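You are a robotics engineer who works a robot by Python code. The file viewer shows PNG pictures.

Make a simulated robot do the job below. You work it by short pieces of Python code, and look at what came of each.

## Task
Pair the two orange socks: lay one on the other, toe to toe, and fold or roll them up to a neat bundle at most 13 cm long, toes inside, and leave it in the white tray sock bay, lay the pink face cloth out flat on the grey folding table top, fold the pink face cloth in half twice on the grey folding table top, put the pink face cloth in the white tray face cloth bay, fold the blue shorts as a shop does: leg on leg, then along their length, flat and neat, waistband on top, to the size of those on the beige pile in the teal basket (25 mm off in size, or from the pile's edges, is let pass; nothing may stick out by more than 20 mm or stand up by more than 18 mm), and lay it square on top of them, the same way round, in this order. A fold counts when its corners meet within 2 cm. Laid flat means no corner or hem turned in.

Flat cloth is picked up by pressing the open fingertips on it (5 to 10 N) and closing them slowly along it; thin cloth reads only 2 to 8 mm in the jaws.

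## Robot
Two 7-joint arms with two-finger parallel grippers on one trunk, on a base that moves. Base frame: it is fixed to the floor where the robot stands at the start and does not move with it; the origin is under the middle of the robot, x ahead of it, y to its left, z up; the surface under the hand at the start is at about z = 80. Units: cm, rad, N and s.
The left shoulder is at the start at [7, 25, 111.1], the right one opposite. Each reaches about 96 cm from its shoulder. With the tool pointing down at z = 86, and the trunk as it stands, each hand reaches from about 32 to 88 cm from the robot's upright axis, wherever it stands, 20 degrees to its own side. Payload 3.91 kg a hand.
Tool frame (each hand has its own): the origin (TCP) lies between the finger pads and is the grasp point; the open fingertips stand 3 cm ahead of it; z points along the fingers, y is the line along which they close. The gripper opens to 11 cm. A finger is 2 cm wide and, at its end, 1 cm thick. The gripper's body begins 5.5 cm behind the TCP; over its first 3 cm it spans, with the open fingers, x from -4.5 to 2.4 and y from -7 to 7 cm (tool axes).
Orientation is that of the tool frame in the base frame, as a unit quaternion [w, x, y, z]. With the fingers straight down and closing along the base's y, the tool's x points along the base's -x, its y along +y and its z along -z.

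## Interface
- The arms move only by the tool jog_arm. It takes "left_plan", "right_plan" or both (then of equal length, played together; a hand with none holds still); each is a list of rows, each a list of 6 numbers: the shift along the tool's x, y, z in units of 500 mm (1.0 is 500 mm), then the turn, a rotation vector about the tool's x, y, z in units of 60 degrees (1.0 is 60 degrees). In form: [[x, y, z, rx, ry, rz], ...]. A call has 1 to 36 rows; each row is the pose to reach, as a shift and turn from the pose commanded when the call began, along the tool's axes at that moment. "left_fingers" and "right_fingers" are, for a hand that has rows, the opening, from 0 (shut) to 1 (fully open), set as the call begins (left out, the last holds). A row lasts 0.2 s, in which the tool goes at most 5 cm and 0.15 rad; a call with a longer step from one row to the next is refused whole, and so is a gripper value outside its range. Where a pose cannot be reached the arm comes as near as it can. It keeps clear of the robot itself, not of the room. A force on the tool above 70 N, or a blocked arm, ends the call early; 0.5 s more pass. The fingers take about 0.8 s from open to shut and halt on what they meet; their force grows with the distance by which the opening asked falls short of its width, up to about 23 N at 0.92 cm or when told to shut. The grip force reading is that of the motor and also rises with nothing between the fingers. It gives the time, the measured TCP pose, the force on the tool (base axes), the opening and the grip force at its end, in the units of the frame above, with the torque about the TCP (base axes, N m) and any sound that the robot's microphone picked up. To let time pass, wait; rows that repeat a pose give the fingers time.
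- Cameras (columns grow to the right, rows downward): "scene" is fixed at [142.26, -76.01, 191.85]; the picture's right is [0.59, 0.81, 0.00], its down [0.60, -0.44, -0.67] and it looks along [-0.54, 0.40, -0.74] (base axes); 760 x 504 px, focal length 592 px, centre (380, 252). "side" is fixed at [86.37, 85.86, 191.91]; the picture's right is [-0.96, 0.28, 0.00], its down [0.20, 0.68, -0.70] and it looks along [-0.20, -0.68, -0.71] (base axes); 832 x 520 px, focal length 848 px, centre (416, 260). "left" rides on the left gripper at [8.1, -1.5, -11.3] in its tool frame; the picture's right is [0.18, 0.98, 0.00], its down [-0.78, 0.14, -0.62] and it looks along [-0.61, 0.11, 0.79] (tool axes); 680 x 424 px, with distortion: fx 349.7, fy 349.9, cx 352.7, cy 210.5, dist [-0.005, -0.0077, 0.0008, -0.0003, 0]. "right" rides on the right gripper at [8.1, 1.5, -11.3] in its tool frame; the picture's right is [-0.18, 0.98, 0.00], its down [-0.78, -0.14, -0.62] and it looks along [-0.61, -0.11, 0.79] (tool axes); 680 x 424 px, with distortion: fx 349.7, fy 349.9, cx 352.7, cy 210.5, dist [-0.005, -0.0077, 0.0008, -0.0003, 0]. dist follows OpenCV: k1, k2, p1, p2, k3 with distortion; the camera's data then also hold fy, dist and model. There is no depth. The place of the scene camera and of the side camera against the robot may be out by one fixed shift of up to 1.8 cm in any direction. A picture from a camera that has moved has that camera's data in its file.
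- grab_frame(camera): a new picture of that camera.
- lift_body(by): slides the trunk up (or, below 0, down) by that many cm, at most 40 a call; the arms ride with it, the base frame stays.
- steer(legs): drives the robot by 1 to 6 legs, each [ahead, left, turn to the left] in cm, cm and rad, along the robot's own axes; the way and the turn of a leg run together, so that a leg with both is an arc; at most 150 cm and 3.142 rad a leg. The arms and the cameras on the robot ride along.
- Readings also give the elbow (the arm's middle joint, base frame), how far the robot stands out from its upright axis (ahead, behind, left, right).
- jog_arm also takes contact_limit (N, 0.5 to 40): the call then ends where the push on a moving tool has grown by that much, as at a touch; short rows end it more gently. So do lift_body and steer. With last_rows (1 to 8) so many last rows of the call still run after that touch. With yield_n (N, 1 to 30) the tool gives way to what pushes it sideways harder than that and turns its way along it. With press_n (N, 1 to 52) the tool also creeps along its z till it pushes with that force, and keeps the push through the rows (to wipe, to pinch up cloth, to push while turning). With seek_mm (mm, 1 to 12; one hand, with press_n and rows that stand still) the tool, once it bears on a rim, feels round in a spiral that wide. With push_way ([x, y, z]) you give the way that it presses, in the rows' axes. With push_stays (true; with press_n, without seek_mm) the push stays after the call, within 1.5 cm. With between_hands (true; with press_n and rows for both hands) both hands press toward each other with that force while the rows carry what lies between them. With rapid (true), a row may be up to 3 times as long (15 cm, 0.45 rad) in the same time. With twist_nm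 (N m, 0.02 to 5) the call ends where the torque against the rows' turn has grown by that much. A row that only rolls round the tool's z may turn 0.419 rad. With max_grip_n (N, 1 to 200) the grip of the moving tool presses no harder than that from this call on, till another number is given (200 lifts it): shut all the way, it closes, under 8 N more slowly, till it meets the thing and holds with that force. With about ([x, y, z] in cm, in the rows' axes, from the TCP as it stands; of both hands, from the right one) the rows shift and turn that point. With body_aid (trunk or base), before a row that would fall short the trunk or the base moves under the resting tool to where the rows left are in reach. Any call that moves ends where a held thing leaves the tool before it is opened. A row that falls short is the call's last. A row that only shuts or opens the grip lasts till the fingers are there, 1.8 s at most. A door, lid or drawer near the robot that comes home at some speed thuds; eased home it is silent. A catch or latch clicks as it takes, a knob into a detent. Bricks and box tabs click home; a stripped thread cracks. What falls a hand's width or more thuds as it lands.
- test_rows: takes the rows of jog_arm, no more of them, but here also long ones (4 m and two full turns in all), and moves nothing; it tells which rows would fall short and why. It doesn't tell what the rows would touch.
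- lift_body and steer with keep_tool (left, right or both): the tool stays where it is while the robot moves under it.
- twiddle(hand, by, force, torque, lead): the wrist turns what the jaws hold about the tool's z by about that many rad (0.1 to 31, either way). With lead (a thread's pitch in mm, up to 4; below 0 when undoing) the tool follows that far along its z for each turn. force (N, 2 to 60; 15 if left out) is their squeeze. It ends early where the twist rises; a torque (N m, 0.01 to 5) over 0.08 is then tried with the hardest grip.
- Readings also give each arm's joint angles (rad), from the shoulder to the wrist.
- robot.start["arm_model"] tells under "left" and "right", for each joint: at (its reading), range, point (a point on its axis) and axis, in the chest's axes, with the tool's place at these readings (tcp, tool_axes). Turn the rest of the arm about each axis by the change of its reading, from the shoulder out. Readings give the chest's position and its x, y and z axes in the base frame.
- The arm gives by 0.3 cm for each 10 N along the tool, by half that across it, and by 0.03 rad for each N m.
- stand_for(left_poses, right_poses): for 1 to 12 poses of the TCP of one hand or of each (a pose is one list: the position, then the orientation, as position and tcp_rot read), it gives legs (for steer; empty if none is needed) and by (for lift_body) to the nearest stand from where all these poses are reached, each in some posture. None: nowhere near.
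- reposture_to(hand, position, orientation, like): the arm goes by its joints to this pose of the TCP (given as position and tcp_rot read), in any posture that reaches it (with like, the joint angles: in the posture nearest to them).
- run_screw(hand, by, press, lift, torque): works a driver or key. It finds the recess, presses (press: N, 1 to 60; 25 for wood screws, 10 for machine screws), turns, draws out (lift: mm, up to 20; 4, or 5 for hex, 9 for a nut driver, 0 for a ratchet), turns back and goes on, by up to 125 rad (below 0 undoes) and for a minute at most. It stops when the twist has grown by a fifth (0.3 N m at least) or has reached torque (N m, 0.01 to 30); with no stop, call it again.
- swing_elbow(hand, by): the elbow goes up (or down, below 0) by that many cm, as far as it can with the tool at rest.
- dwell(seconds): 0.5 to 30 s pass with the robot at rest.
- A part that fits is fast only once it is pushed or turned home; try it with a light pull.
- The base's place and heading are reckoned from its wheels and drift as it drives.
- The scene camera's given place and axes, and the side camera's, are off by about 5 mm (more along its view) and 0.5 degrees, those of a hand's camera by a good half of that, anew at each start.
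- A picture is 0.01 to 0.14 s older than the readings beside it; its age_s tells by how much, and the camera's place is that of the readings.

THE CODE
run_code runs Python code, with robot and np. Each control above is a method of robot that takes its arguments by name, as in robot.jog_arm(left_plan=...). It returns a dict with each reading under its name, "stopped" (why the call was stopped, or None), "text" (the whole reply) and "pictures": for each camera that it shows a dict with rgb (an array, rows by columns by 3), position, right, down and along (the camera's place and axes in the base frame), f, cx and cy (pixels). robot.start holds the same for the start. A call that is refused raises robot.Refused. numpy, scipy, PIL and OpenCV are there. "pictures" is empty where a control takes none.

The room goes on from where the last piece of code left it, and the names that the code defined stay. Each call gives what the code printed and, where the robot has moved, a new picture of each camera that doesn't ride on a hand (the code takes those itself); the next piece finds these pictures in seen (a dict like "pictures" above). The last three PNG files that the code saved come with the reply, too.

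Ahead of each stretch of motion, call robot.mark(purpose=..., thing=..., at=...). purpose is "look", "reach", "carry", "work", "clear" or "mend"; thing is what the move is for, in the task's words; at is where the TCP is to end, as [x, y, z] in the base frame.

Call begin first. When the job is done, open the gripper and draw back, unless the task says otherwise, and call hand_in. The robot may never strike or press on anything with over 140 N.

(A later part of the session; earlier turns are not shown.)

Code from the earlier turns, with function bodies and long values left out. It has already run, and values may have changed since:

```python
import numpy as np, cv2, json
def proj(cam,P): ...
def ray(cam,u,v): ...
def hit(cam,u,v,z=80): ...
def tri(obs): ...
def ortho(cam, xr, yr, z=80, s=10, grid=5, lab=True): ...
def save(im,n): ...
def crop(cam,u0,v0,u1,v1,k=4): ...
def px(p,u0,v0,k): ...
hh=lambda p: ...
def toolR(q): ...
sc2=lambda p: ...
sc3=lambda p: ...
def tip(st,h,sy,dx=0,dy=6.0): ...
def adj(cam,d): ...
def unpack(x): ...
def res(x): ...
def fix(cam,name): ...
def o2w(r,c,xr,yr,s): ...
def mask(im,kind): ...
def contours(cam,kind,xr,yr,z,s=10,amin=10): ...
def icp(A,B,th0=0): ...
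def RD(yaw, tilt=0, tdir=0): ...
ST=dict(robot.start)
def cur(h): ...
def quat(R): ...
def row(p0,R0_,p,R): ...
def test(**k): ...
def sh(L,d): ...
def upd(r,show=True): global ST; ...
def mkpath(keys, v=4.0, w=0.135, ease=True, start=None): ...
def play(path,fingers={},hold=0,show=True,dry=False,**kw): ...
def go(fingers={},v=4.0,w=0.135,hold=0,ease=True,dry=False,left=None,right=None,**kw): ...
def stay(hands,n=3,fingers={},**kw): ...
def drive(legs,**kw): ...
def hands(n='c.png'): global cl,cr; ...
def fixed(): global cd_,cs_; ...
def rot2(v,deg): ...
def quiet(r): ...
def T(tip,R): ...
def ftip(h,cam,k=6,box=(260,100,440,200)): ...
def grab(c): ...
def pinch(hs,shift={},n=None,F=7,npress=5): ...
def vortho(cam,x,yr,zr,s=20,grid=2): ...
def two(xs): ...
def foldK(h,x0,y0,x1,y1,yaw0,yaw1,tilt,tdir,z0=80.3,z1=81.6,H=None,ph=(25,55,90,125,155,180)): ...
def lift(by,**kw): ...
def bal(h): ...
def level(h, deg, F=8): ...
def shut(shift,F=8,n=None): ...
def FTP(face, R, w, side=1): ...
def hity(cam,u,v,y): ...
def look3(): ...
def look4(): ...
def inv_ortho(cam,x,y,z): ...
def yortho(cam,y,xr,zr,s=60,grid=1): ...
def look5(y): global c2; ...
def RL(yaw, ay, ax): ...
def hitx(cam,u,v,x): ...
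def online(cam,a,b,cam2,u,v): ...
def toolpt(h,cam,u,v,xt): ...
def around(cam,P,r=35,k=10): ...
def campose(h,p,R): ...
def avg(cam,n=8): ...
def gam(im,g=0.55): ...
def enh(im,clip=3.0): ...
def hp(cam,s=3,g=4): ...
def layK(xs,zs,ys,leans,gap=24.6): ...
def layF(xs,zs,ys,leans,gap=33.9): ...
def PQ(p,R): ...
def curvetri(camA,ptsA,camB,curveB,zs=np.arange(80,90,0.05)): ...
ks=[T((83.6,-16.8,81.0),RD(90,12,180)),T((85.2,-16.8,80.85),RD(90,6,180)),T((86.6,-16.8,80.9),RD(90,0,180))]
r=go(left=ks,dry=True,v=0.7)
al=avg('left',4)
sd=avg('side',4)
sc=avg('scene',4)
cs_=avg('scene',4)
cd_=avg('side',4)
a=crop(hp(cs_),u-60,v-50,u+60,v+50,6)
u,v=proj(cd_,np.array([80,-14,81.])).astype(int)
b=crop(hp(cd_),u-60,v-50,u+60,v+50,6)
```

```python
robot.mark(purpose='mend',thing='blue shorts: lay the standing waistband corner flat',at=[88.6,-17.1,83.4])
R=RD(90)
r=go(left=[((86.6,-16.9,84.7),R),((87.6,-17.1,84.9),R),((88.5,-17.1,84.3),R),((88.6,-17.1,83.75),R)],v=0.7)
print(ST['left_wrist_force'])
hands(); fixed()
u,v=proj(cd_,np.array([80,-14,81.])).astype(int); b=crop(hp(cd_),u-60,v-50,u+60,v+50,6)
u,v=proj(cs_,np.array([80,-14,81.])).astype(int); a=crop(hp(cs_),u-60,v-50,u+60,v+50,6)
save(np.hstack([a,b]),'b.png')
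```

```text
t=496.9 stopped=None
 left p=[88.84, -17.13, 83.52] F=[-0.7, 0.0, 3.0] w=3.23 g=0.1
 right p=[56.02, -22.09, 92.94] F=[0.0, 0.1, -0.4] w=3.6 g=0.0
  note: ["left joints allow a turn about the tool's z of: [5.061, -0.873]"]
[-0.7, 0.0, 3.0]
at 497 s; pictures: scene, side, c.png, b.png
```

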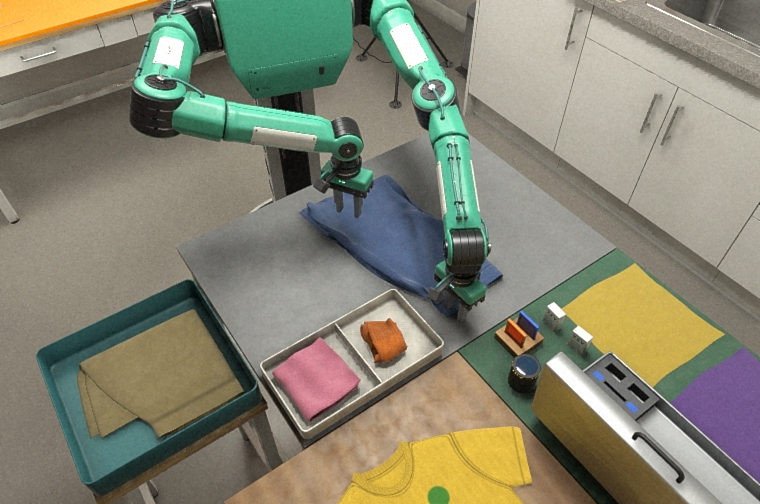

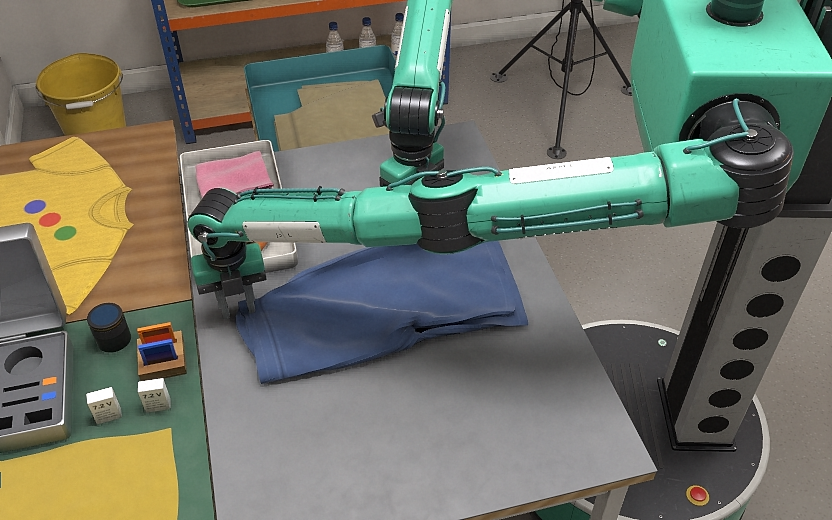

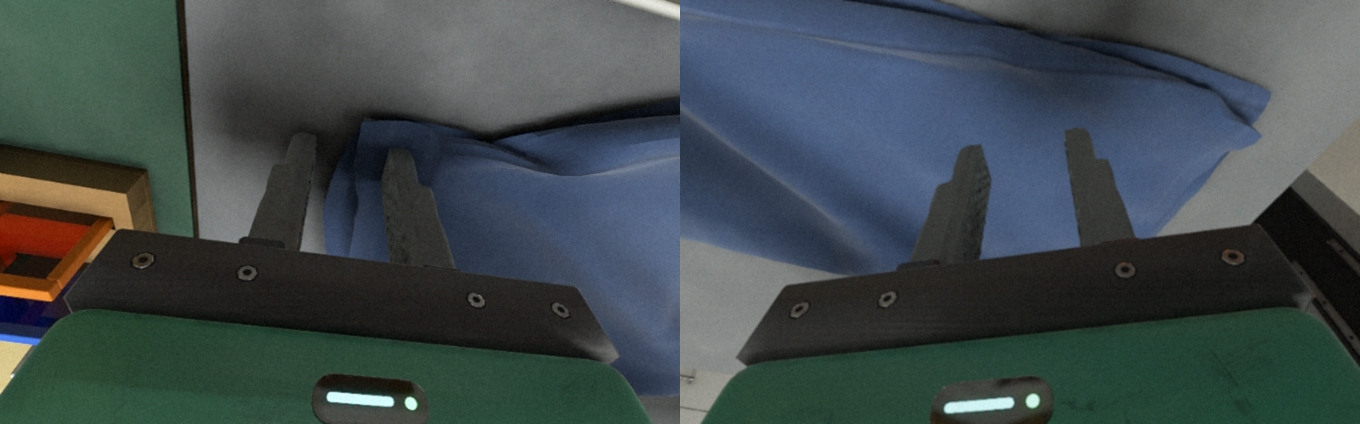

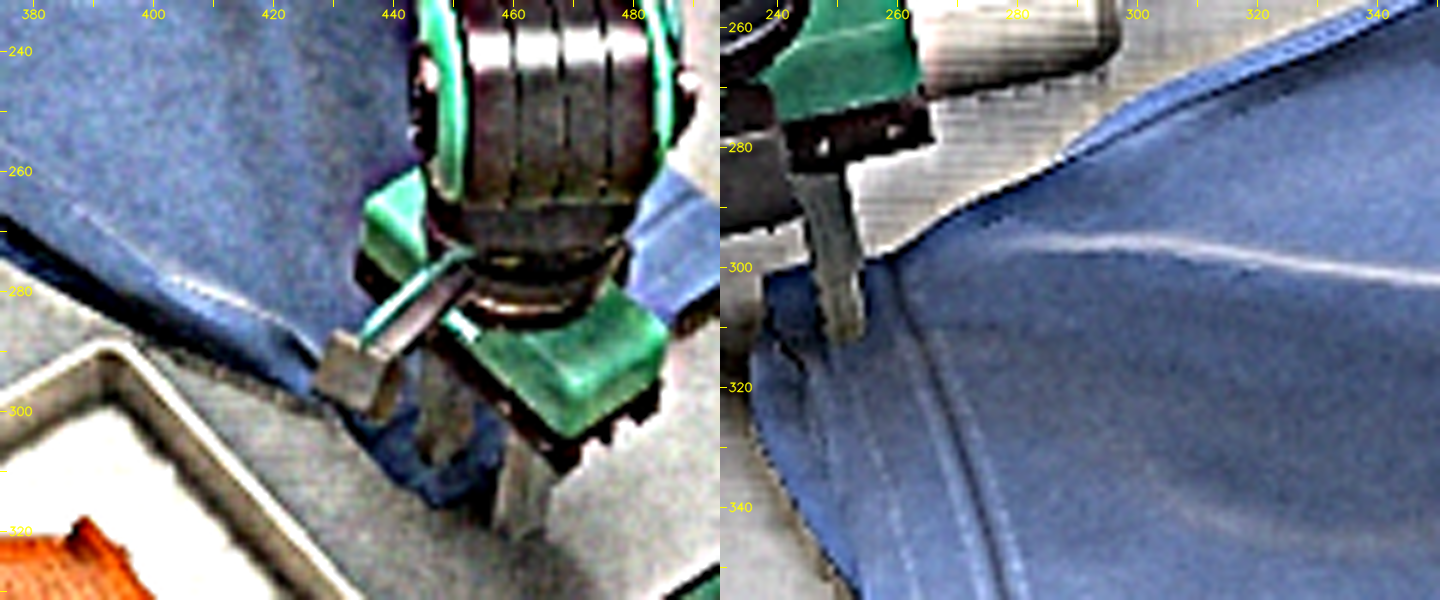

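```python
r=stay(['left'],6,press_n=9)
print(cur('left')[0])
robot.mark(purpose='clear',thing='blue shorts: lift off the waistband',at=[82,-12,92])
R=RD(90)
r=go(left=[((88.6,-17.1,86),R),((82,-12,92),R)],v=3)
hands(); cs_=avg('scene',4); cd_=avg('side',4)
u,v=proj(cd_,np.array([78,-14,81.])).astype(int); b=crop(hp(cd_),u-70,v-55,u+70,v+55,5)
u,v=proj(cs_,np.array([78,-14,81.])).astype(int); a=crop(hp(cs_),u-70,v-55,u+70,v+55,5)
save(np.hstack([a,b]),'b.png')
save(np.hstack([ortho(hp(cs_),(35,97),(-35,12),80,12),ortho(hp(cd_),(35,97),(-35,12),80,12)]),'a.png')
```

```text
t=498.6 stopped=None
 left p=[88.8, -17.14, 83.41] F=[0.6, 0.3, 8.2] w=3.2 g=0.1
 right p=[56.0, -22.09, 92.93] F=[0.1, 0.1, -0.6] w=3.6 g=0.0
  note: ["left joints allow a turn about the tool's z of: [5.061, -0.873]"]
[ 88.8  -17.14  83.41]
t=500.3 stopped=None
 left p=[81.83, -11.85, 91.93] F=[0.0, -0.3, 0.7] w=3.2 g=0.1
 right p=[56.05, -22.05, 92.93] F=[0.0, 0.2, -0.1] w=3.6 g=0.1
  note: ["left joints allow a turn about the tool's z of: [5.411, -0.524]"]
at 500 s; pictures: scene, side, c.png, b.png, a.png
```

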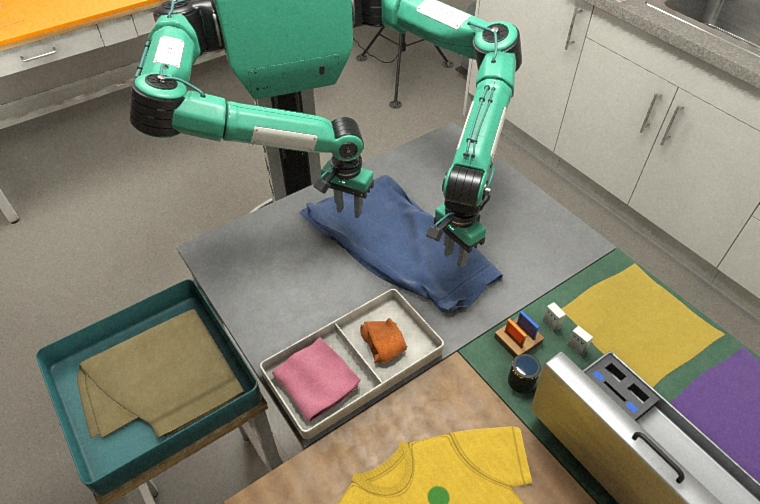

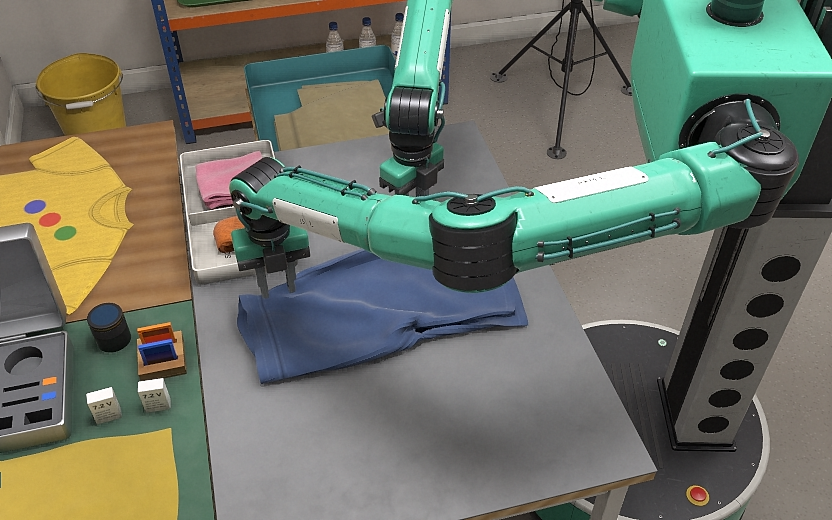

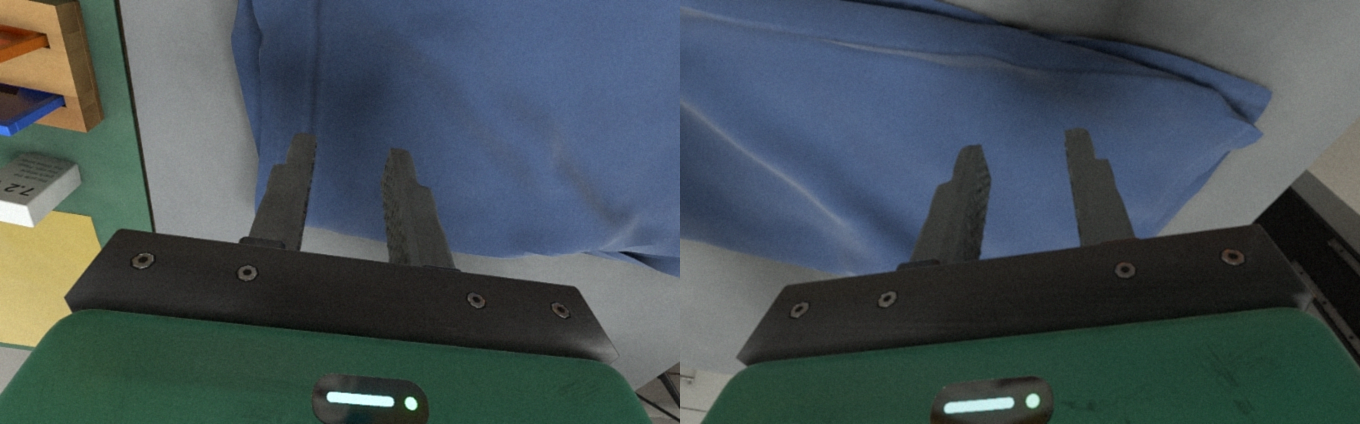

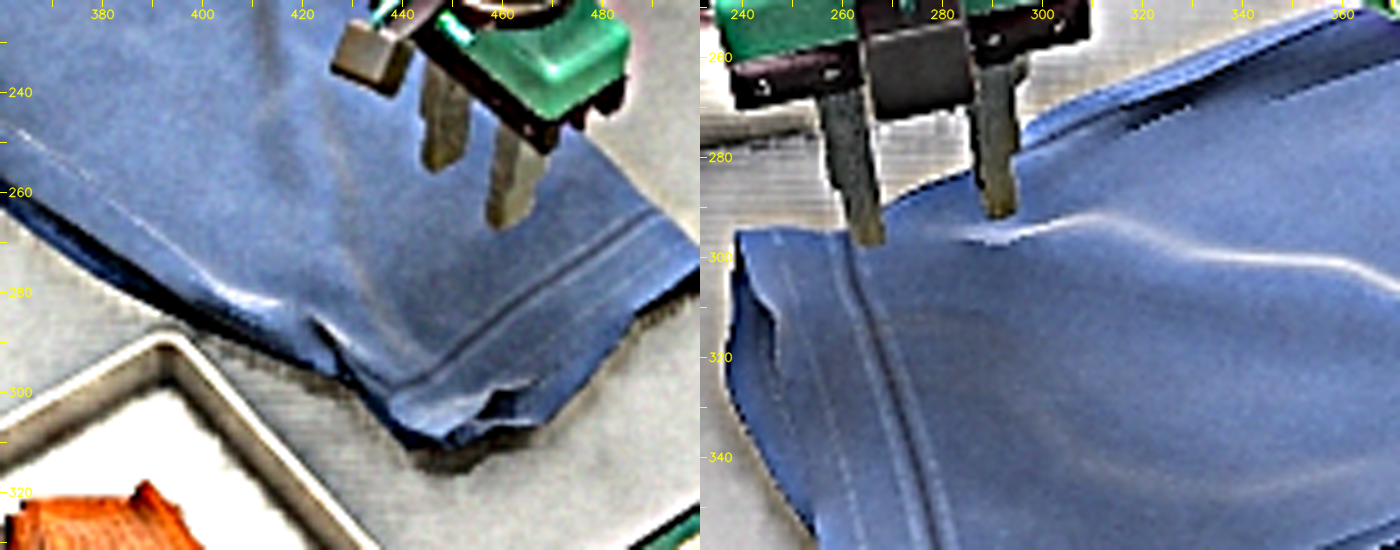

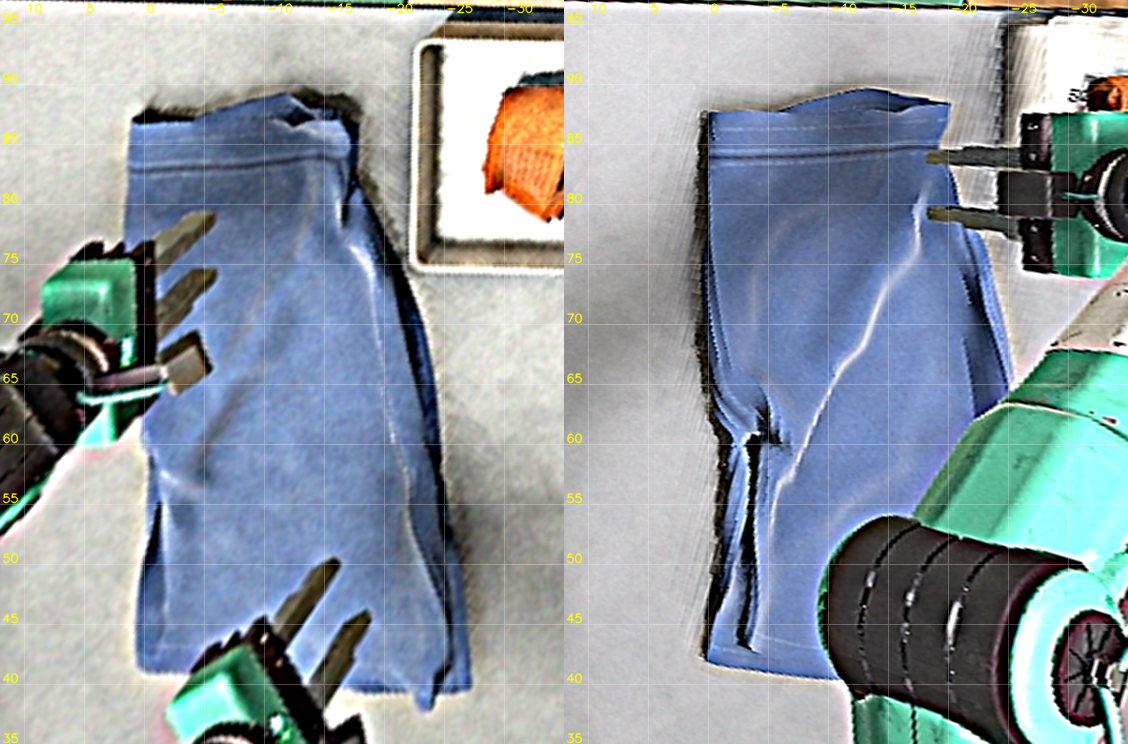

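```python
cs_=avg('scene',8); cd_=avg('side',8)
save(crop(hp(cs_,2,2.5),30,270,280,504,5),'a.png')
save(np.hstack([ortho(hp(cs_,2,2.5),(35,82),(-100,-54),73.1,14),ortho(hp(cd_,2,2.5),(35,82),(-100,-54),73.1,14)]),'b.png')
save(crop(hp(cd_,2,2.5),230,35,410,160,7),'c.png')
```

```text
at 500 s; pictures: a.png, b.png, c.png
```

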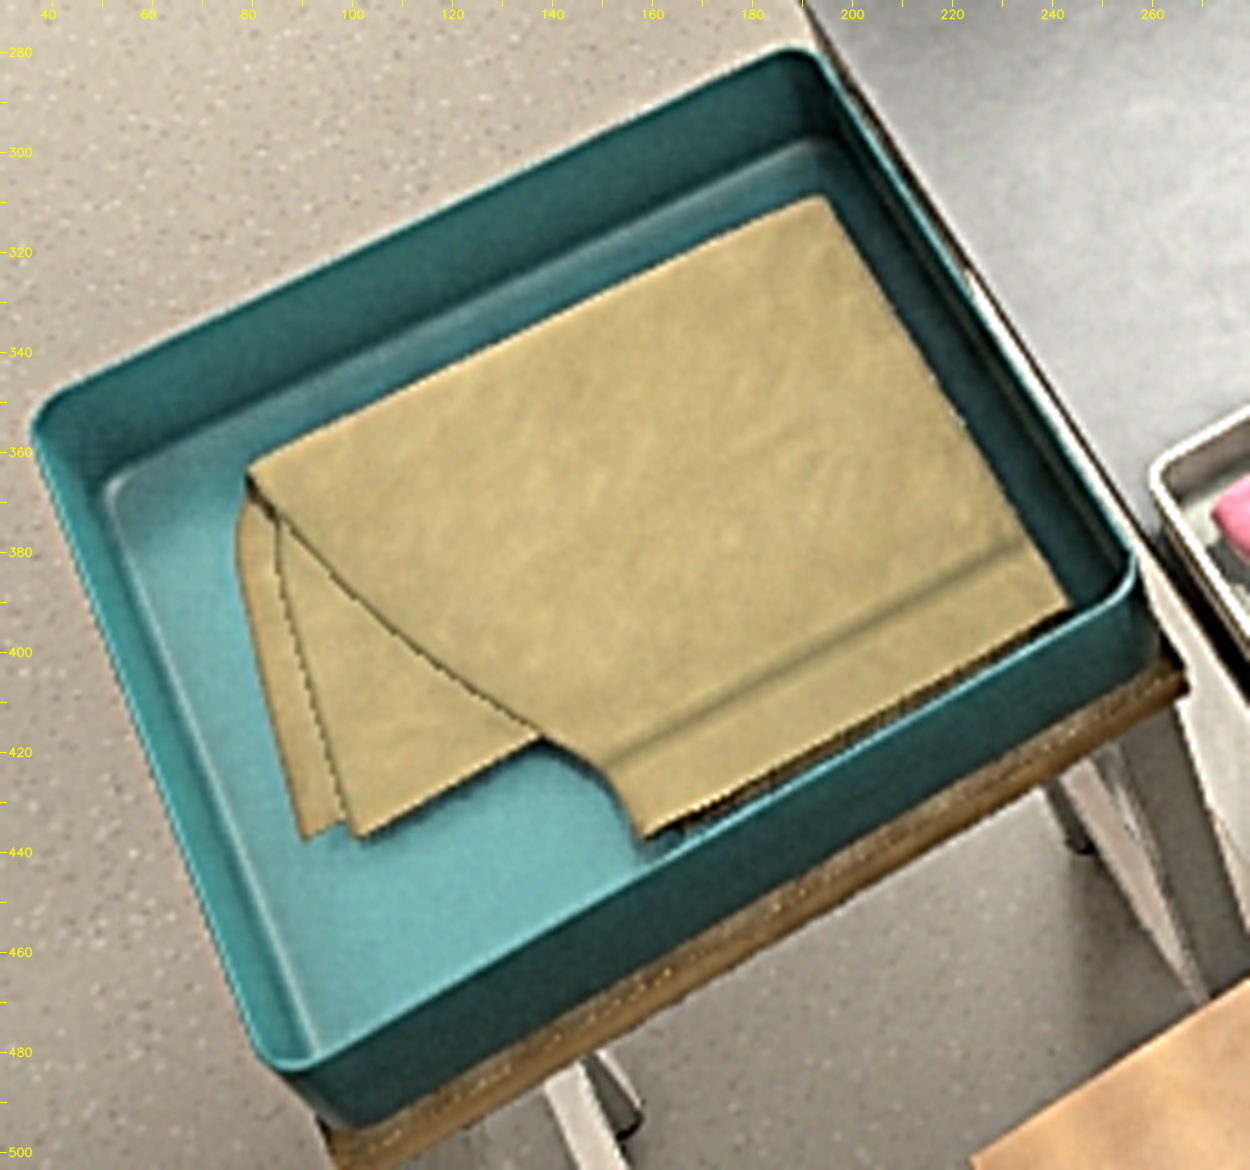

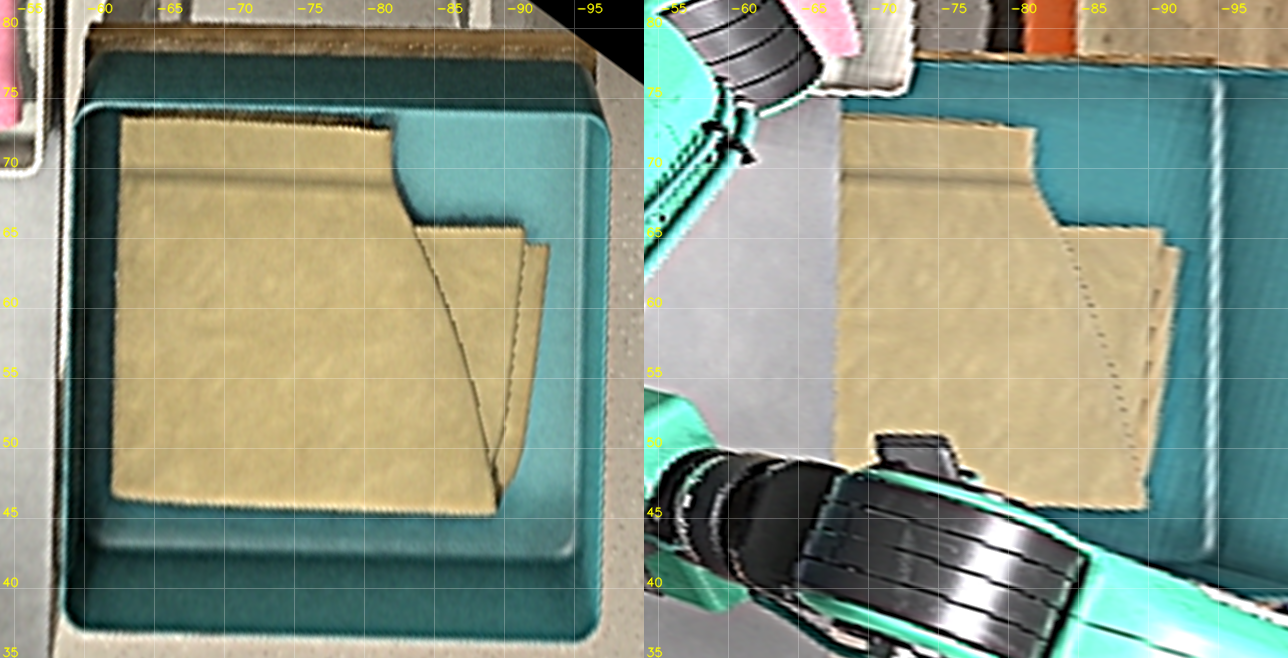

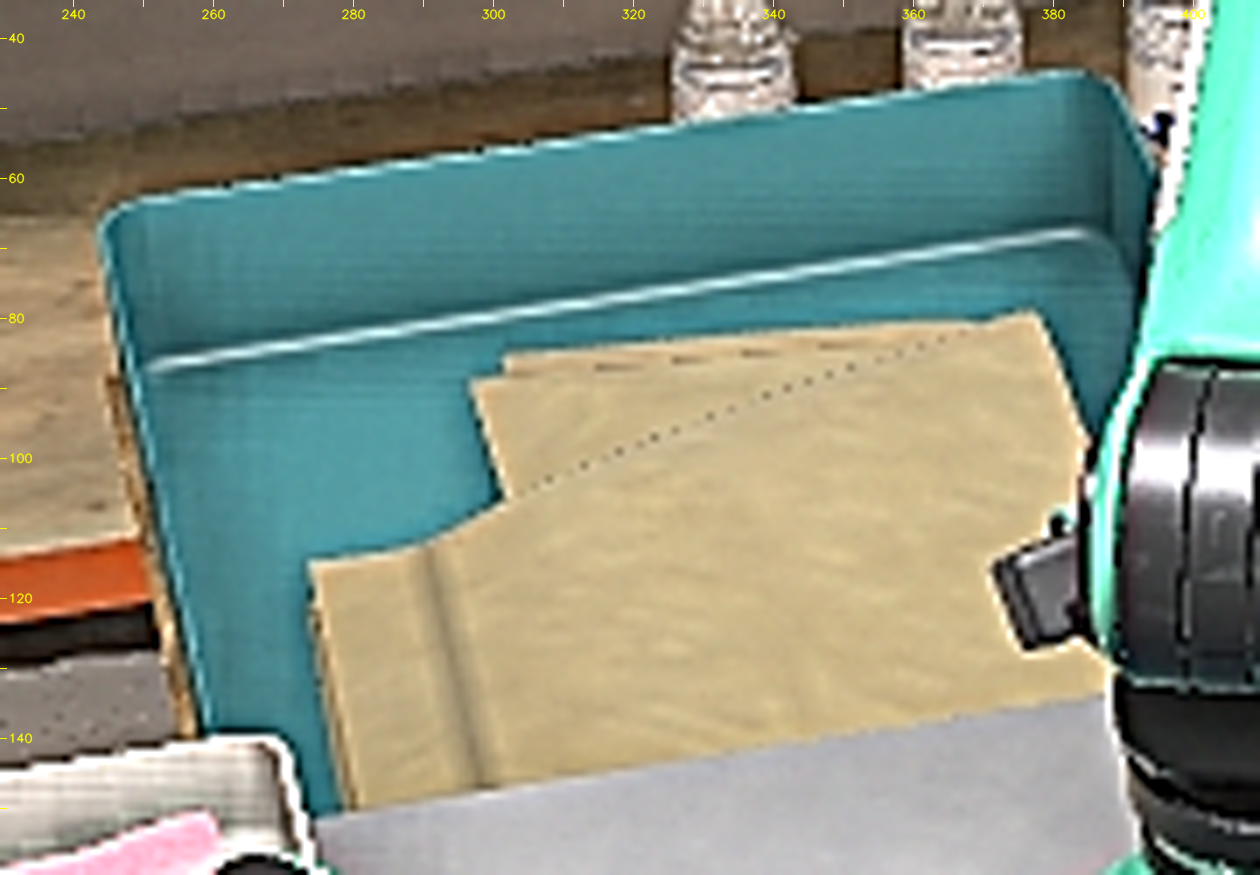

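```python
cr=avg('right',4); cl=avg('left',4)
save(crop(hp(cs_,2,2.5),290,165,440,300,8),'a.png')
save(crop(hp(cd_,2,2.5),330,230,540,370,6),'b.png')
save(np.hstack([ortho(hp(cr,4,2),(35,80),(-32,6),80.5,16),ortho(hp(cl,4,2),(50,95),(-32,6),80.5,16)]),'c.png')
```

```text
at 500 s; pictures: a.png, b.png, c.png
```

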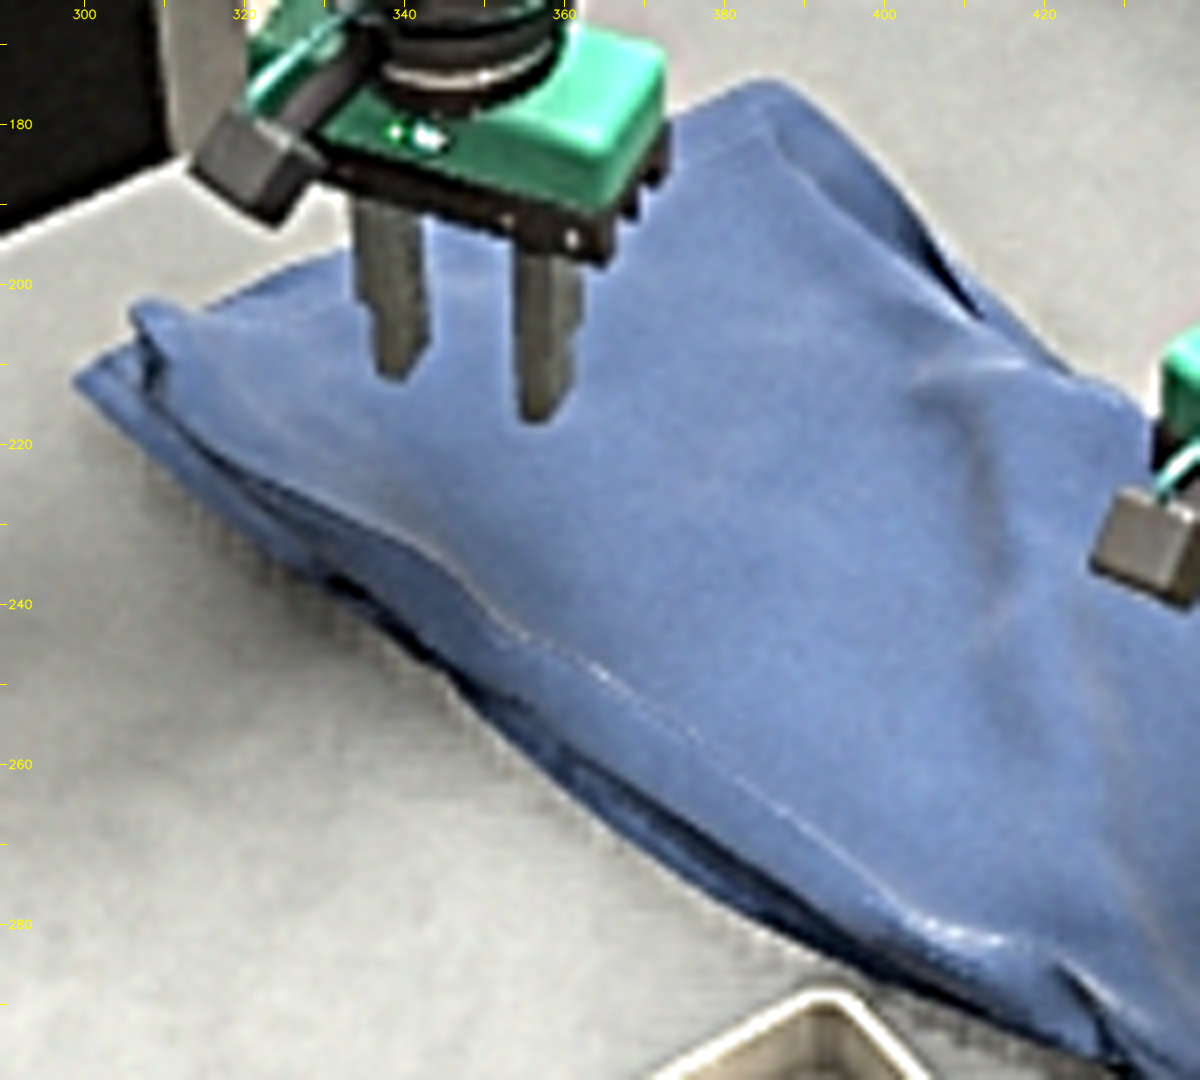

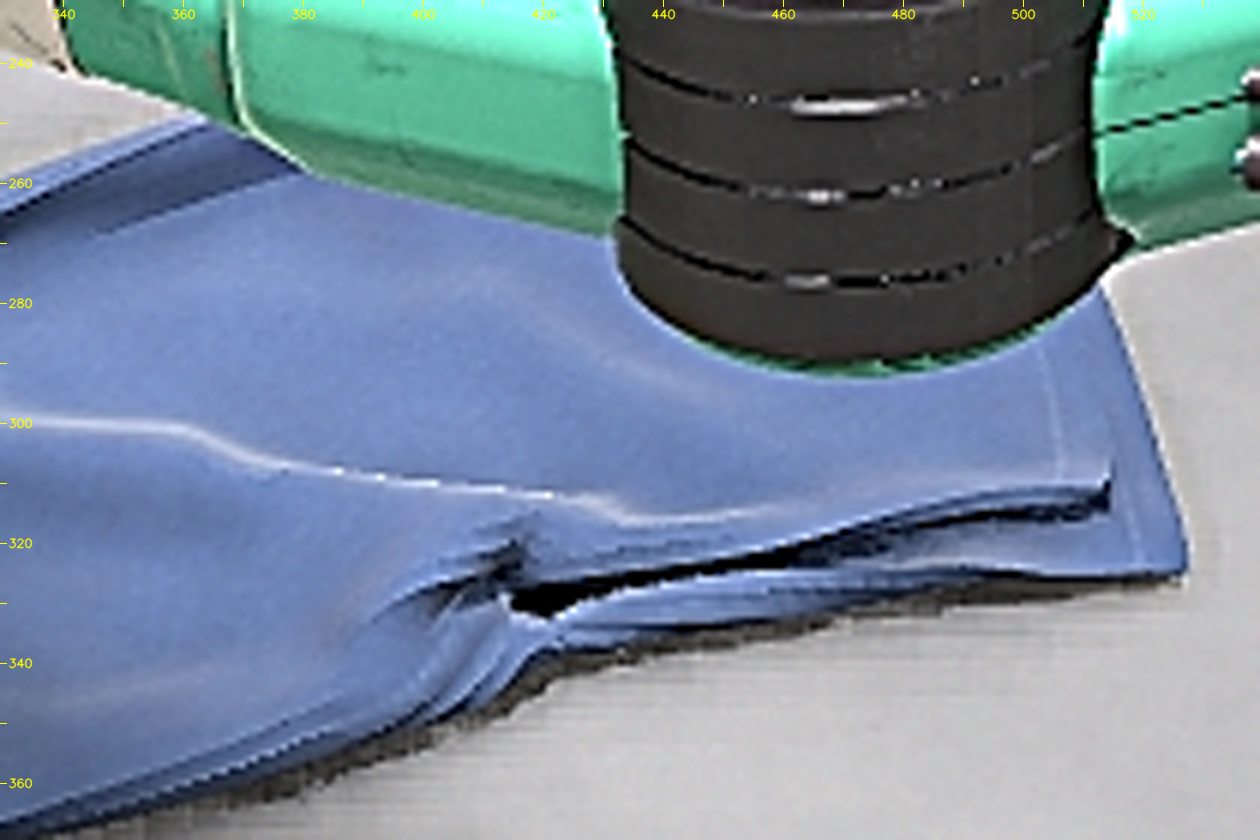

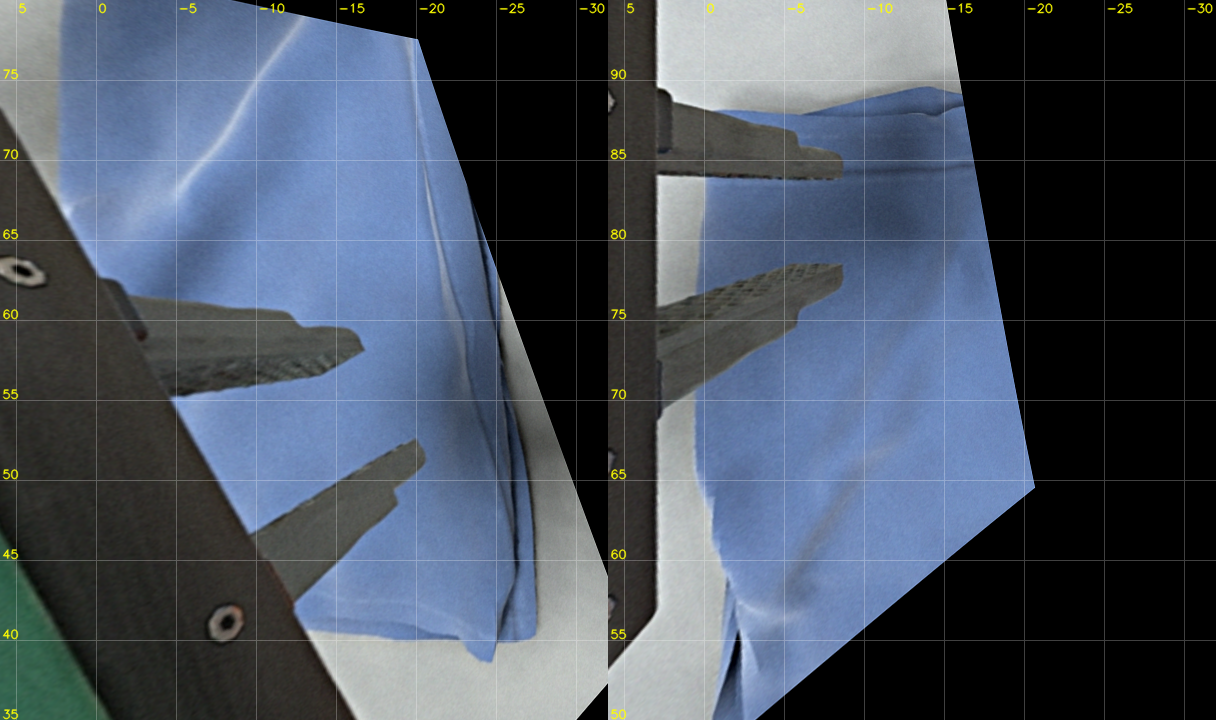

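```python
save(crop(hp(cr,2,2.5),470,50,620,190,7),'a.png')
save(crop(hp(cs_,2,2.5),292,190,342,240,18),'b.png')
```

```text
at 500 s; pictures: a.png, b.png
```

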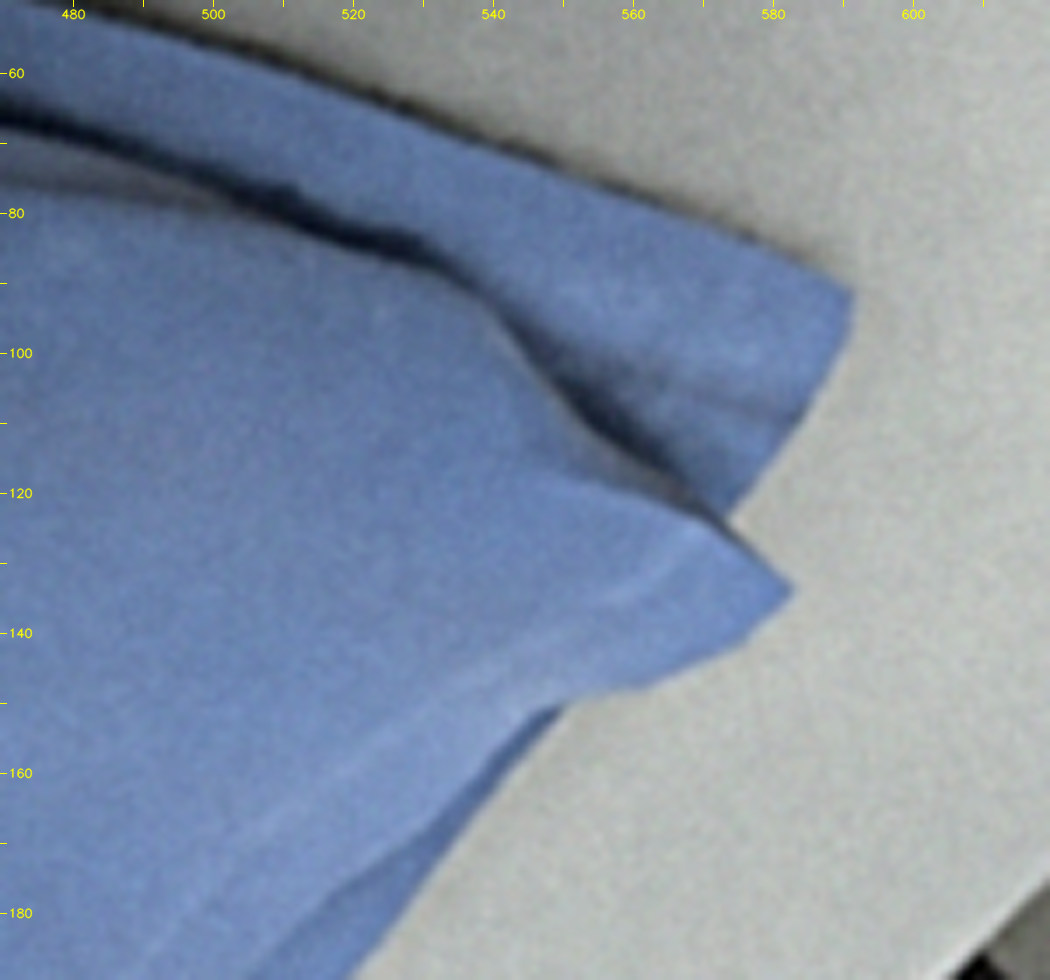

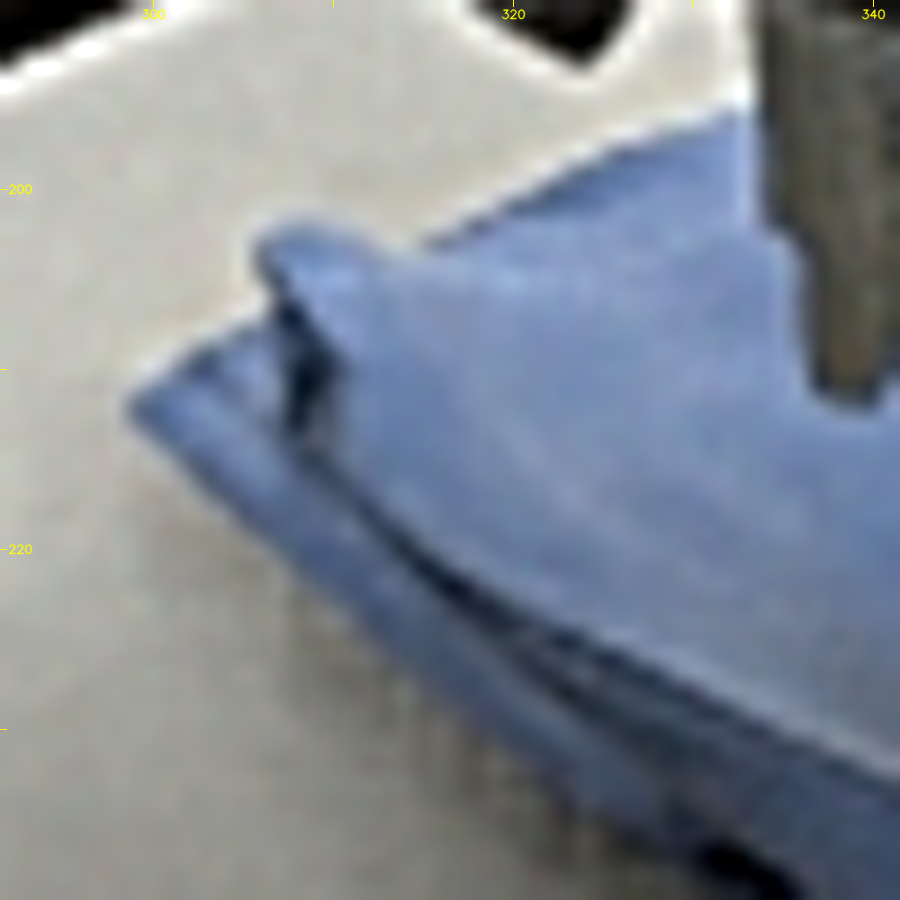

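```python
print('upper outer hem',tri([(cr,582.5,133.5),(cs_,305.7,203.3)]))
print('lower outer hem',tri([(cr,591,91),(cs_,298.7,212)]))
print('lower inner hem',hit(cd_,527,324.5,80.2), hit(cs_,385.5,174.3,80.2), tri([(cd_,527,324.5),(cs_,385.5,174.3)]))
print('upper inner hem',hit(cd_,514,314,80.4), hit(cd_,514,310,81), tri([(cd_,514,310),(cs_,385.5,180)]))
print('crotch',hit(cd_,419,334,80.5), hit(cd_,415,330,81))
# waist corners
print('waist centre',hit(cd_,261,383,80.4),hit(cs_,503,276,80.4))
print('waist outer upper',tri([(cd_,237.5,294.5),(cs_,442,305)]))
save(crop(hp(cs_,2,2.5),420,255,510,320,12),'a.png')
save(crop(hp(cd_,2,2.5),225,280,315,390,9),'b.png')
```

```text
upper outer hem (array([ 40.39115845, -25.19308359,  82.62142503]), [0.03, 0.03])
lower outer hem (array([ 40.53070255, -27.55532349,  80.86490273]), [0.1, 0.1])
lower inner hem [42.06700313  0.32473893 80.2       ] [41.34175335  0.13096133 80.2       ] (array([41.74651426,  0.10329402, 80.19738529]), [0.32, 0.32])
upper inner hem [43.43307368 -2.35203334 80.4       ] [43.34439659 -2.72902326 81.        ] (array([43.8972025 , -2.11226983, 81.43649829]), [0.38, 0.38])
crotch [60.42419506 -2.48037833 80.5       ] [60.94598937 -3.10314061 81.        ]
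waist centre [87.5093152   0.24994711 80.4       ] [87.65209603  0.53394302 80.4       ]
waist outer upper (array([ 87.75445763, -18.00143997,  82.97775779]), [0.83, 0.83])
at 500 s; pictures: a.png, b.png
```

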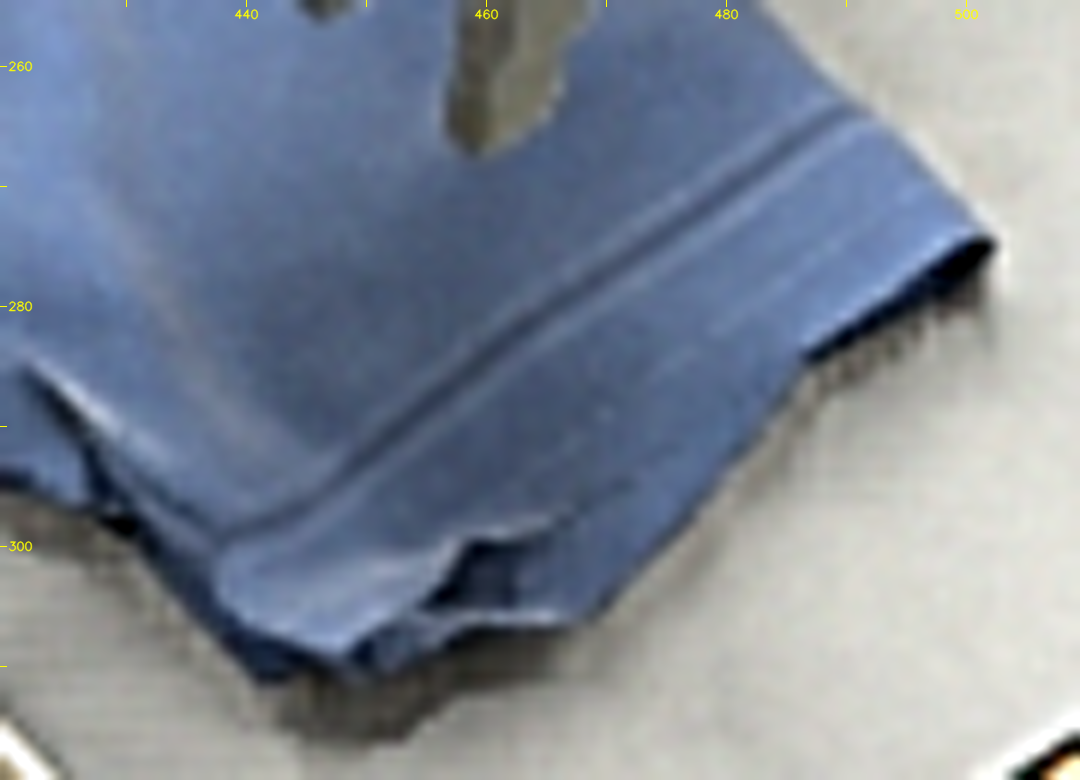

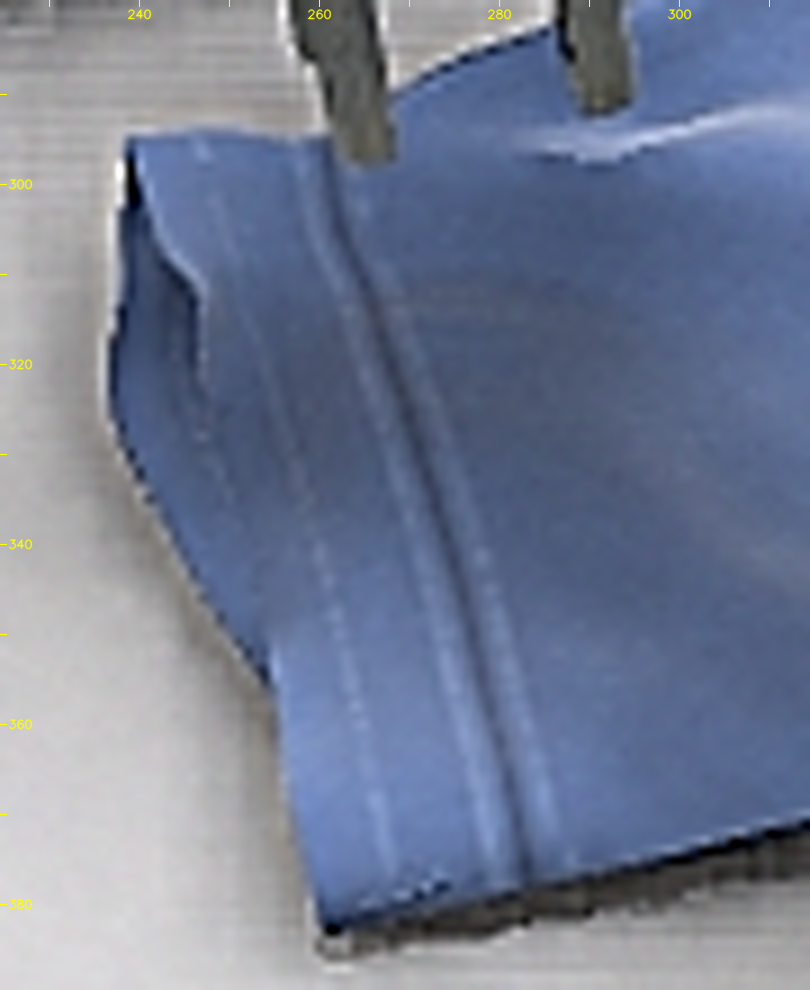

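```python
print('waist outer upper',tri([(cd_,239,294.5),(cs_,448,309)]))
print('bulge',tri([(cd_,236.7,325),(cs_,468,306)]),'hump',tri([(cd_,246.5,311),(cs_,458.5,299)]))
print('desk leg',hit(cs_,15,222,0),'desk corners',hit(cs_,0,62,75),hit(cs_,150,8,75))
print({k:v for k,v in ST.items() if 'stand' in k or 'joint' in k or 'elbow' in k})
RLp=RD(-90); RRp=RD(-270)
go(left=[((72,-8,92),RD(0)),((60.2,-5.2,88),RLp),((60.2,-5.2,84),RLp),((60.2,-5.2,100),RLp),((60.2,-5.2,113),RLp)],
   right=[((45,-24,88),RD(-265)),((42.5,-25,83.7),RRp),((60.2,-21,84),RRp),((60.2,-21,100),RRp),((60.2,-21,113),RRp)],dry=True)
```

```text
waist outer upper (array([ 88.31344815, -17.64581896,  82.71245485]), [0.07, 0.07])
bulge (array([ 89.58765102, -12.47386811,  80.97207612]), [0.01, 0.01]) hump (array([ 87.55512198, -13.76773441,  82.48023932]), [0.01, 0.01])
desk leg [-105.69881303  -97.49694729    0.        ] desk corners [-96.43149794 -71.92392166  75.        ] [-103.57330853  -12.06237069   75.        ]
{'left_joint angles': [1.651, 0.456, -1.934, 1.159, 1.768, -1.299, 2.552], 'left_elbow': [59.79, 16.92, 120.7], 'right_joint angles': [1.733, 0.223, -1.923, 1.73, -1.457, 1.23, 2.187], 'right_elbow': [39.19, -53.11, 124.21], 'stands out': [80.0, 29.0, 50.0, 39.0], "left joints allow a turn about the tool's z of": [5.411, -0.524], "right joints allow a turn about the tool's z of": [0.873, -5.061]}
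37 rows: every row is in reach
at 500 s; pictures: scene, side
```

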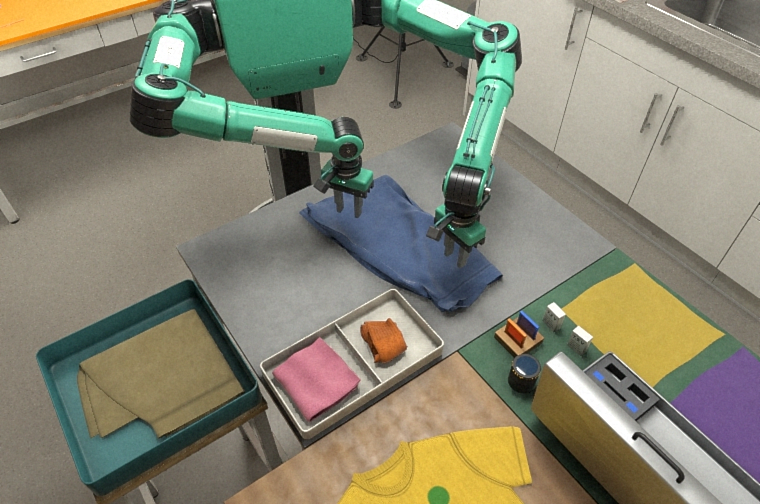

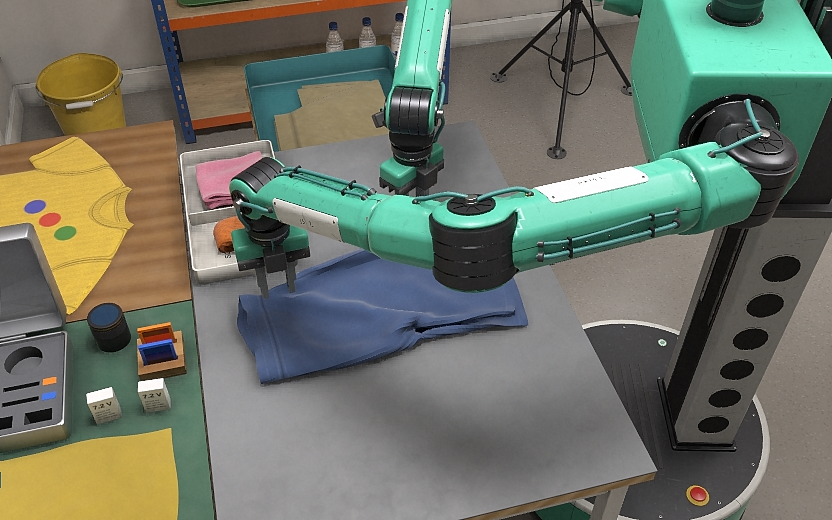

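```python
robot.mark(purpose='mend',thing='blue shorts: pat the raised hem corner flat (left hand goes to the cross-fold line)',at=[42.6,-25.2,83.8])
r=go(left=[((74,-9,92),RD(20)),((65,-6.5,90.5),RD(-50)),((61,-5.7,88),RD(-85)),((60.3,-5.6,87),RLp)],
     right=[((48,-22.8,90),RD(-255)),((43.3,-23.3,87.2),RD(-268)),((42.6,-24.0,85.3),RRp),((42.6,-25.0,84.0),RRp)],
     fingers={'left':5.5,'right':1.8},v=3)
r=stay(['right'],4,press_n=8)
hands()
```

```text
t=505.8 stopped=None
 left p=[60.17, -5.49, 86.96] F=[0.3, 0.0, 0.6] w=5.5 g=0.0
 right p=[42.59, -25.03, 83.94] F=[-0.2, 0.4, 0.5] w=1.8 g=0.2
  note: ["left joints allow a turn about the tool's z of: [2.967, -2.967]", "right joints allow a turn about the tool's z of: [0.0, -6.109]"]
t=506.7 stopped=None
 left p=[60.12, -5.48, 86.97] F=[0.1, 0.0, 0.9] w=5.5 g=0.1
 right p=[42.62, -25.02, 83.6] F=[-0.6, -0.2, 7.5] w=1.8 g=0.0
  note: ["right joints allow a turn about the tool's z of: [0.0, -6.109]"]
at 507 s; pictures: scene, side, c.png
```

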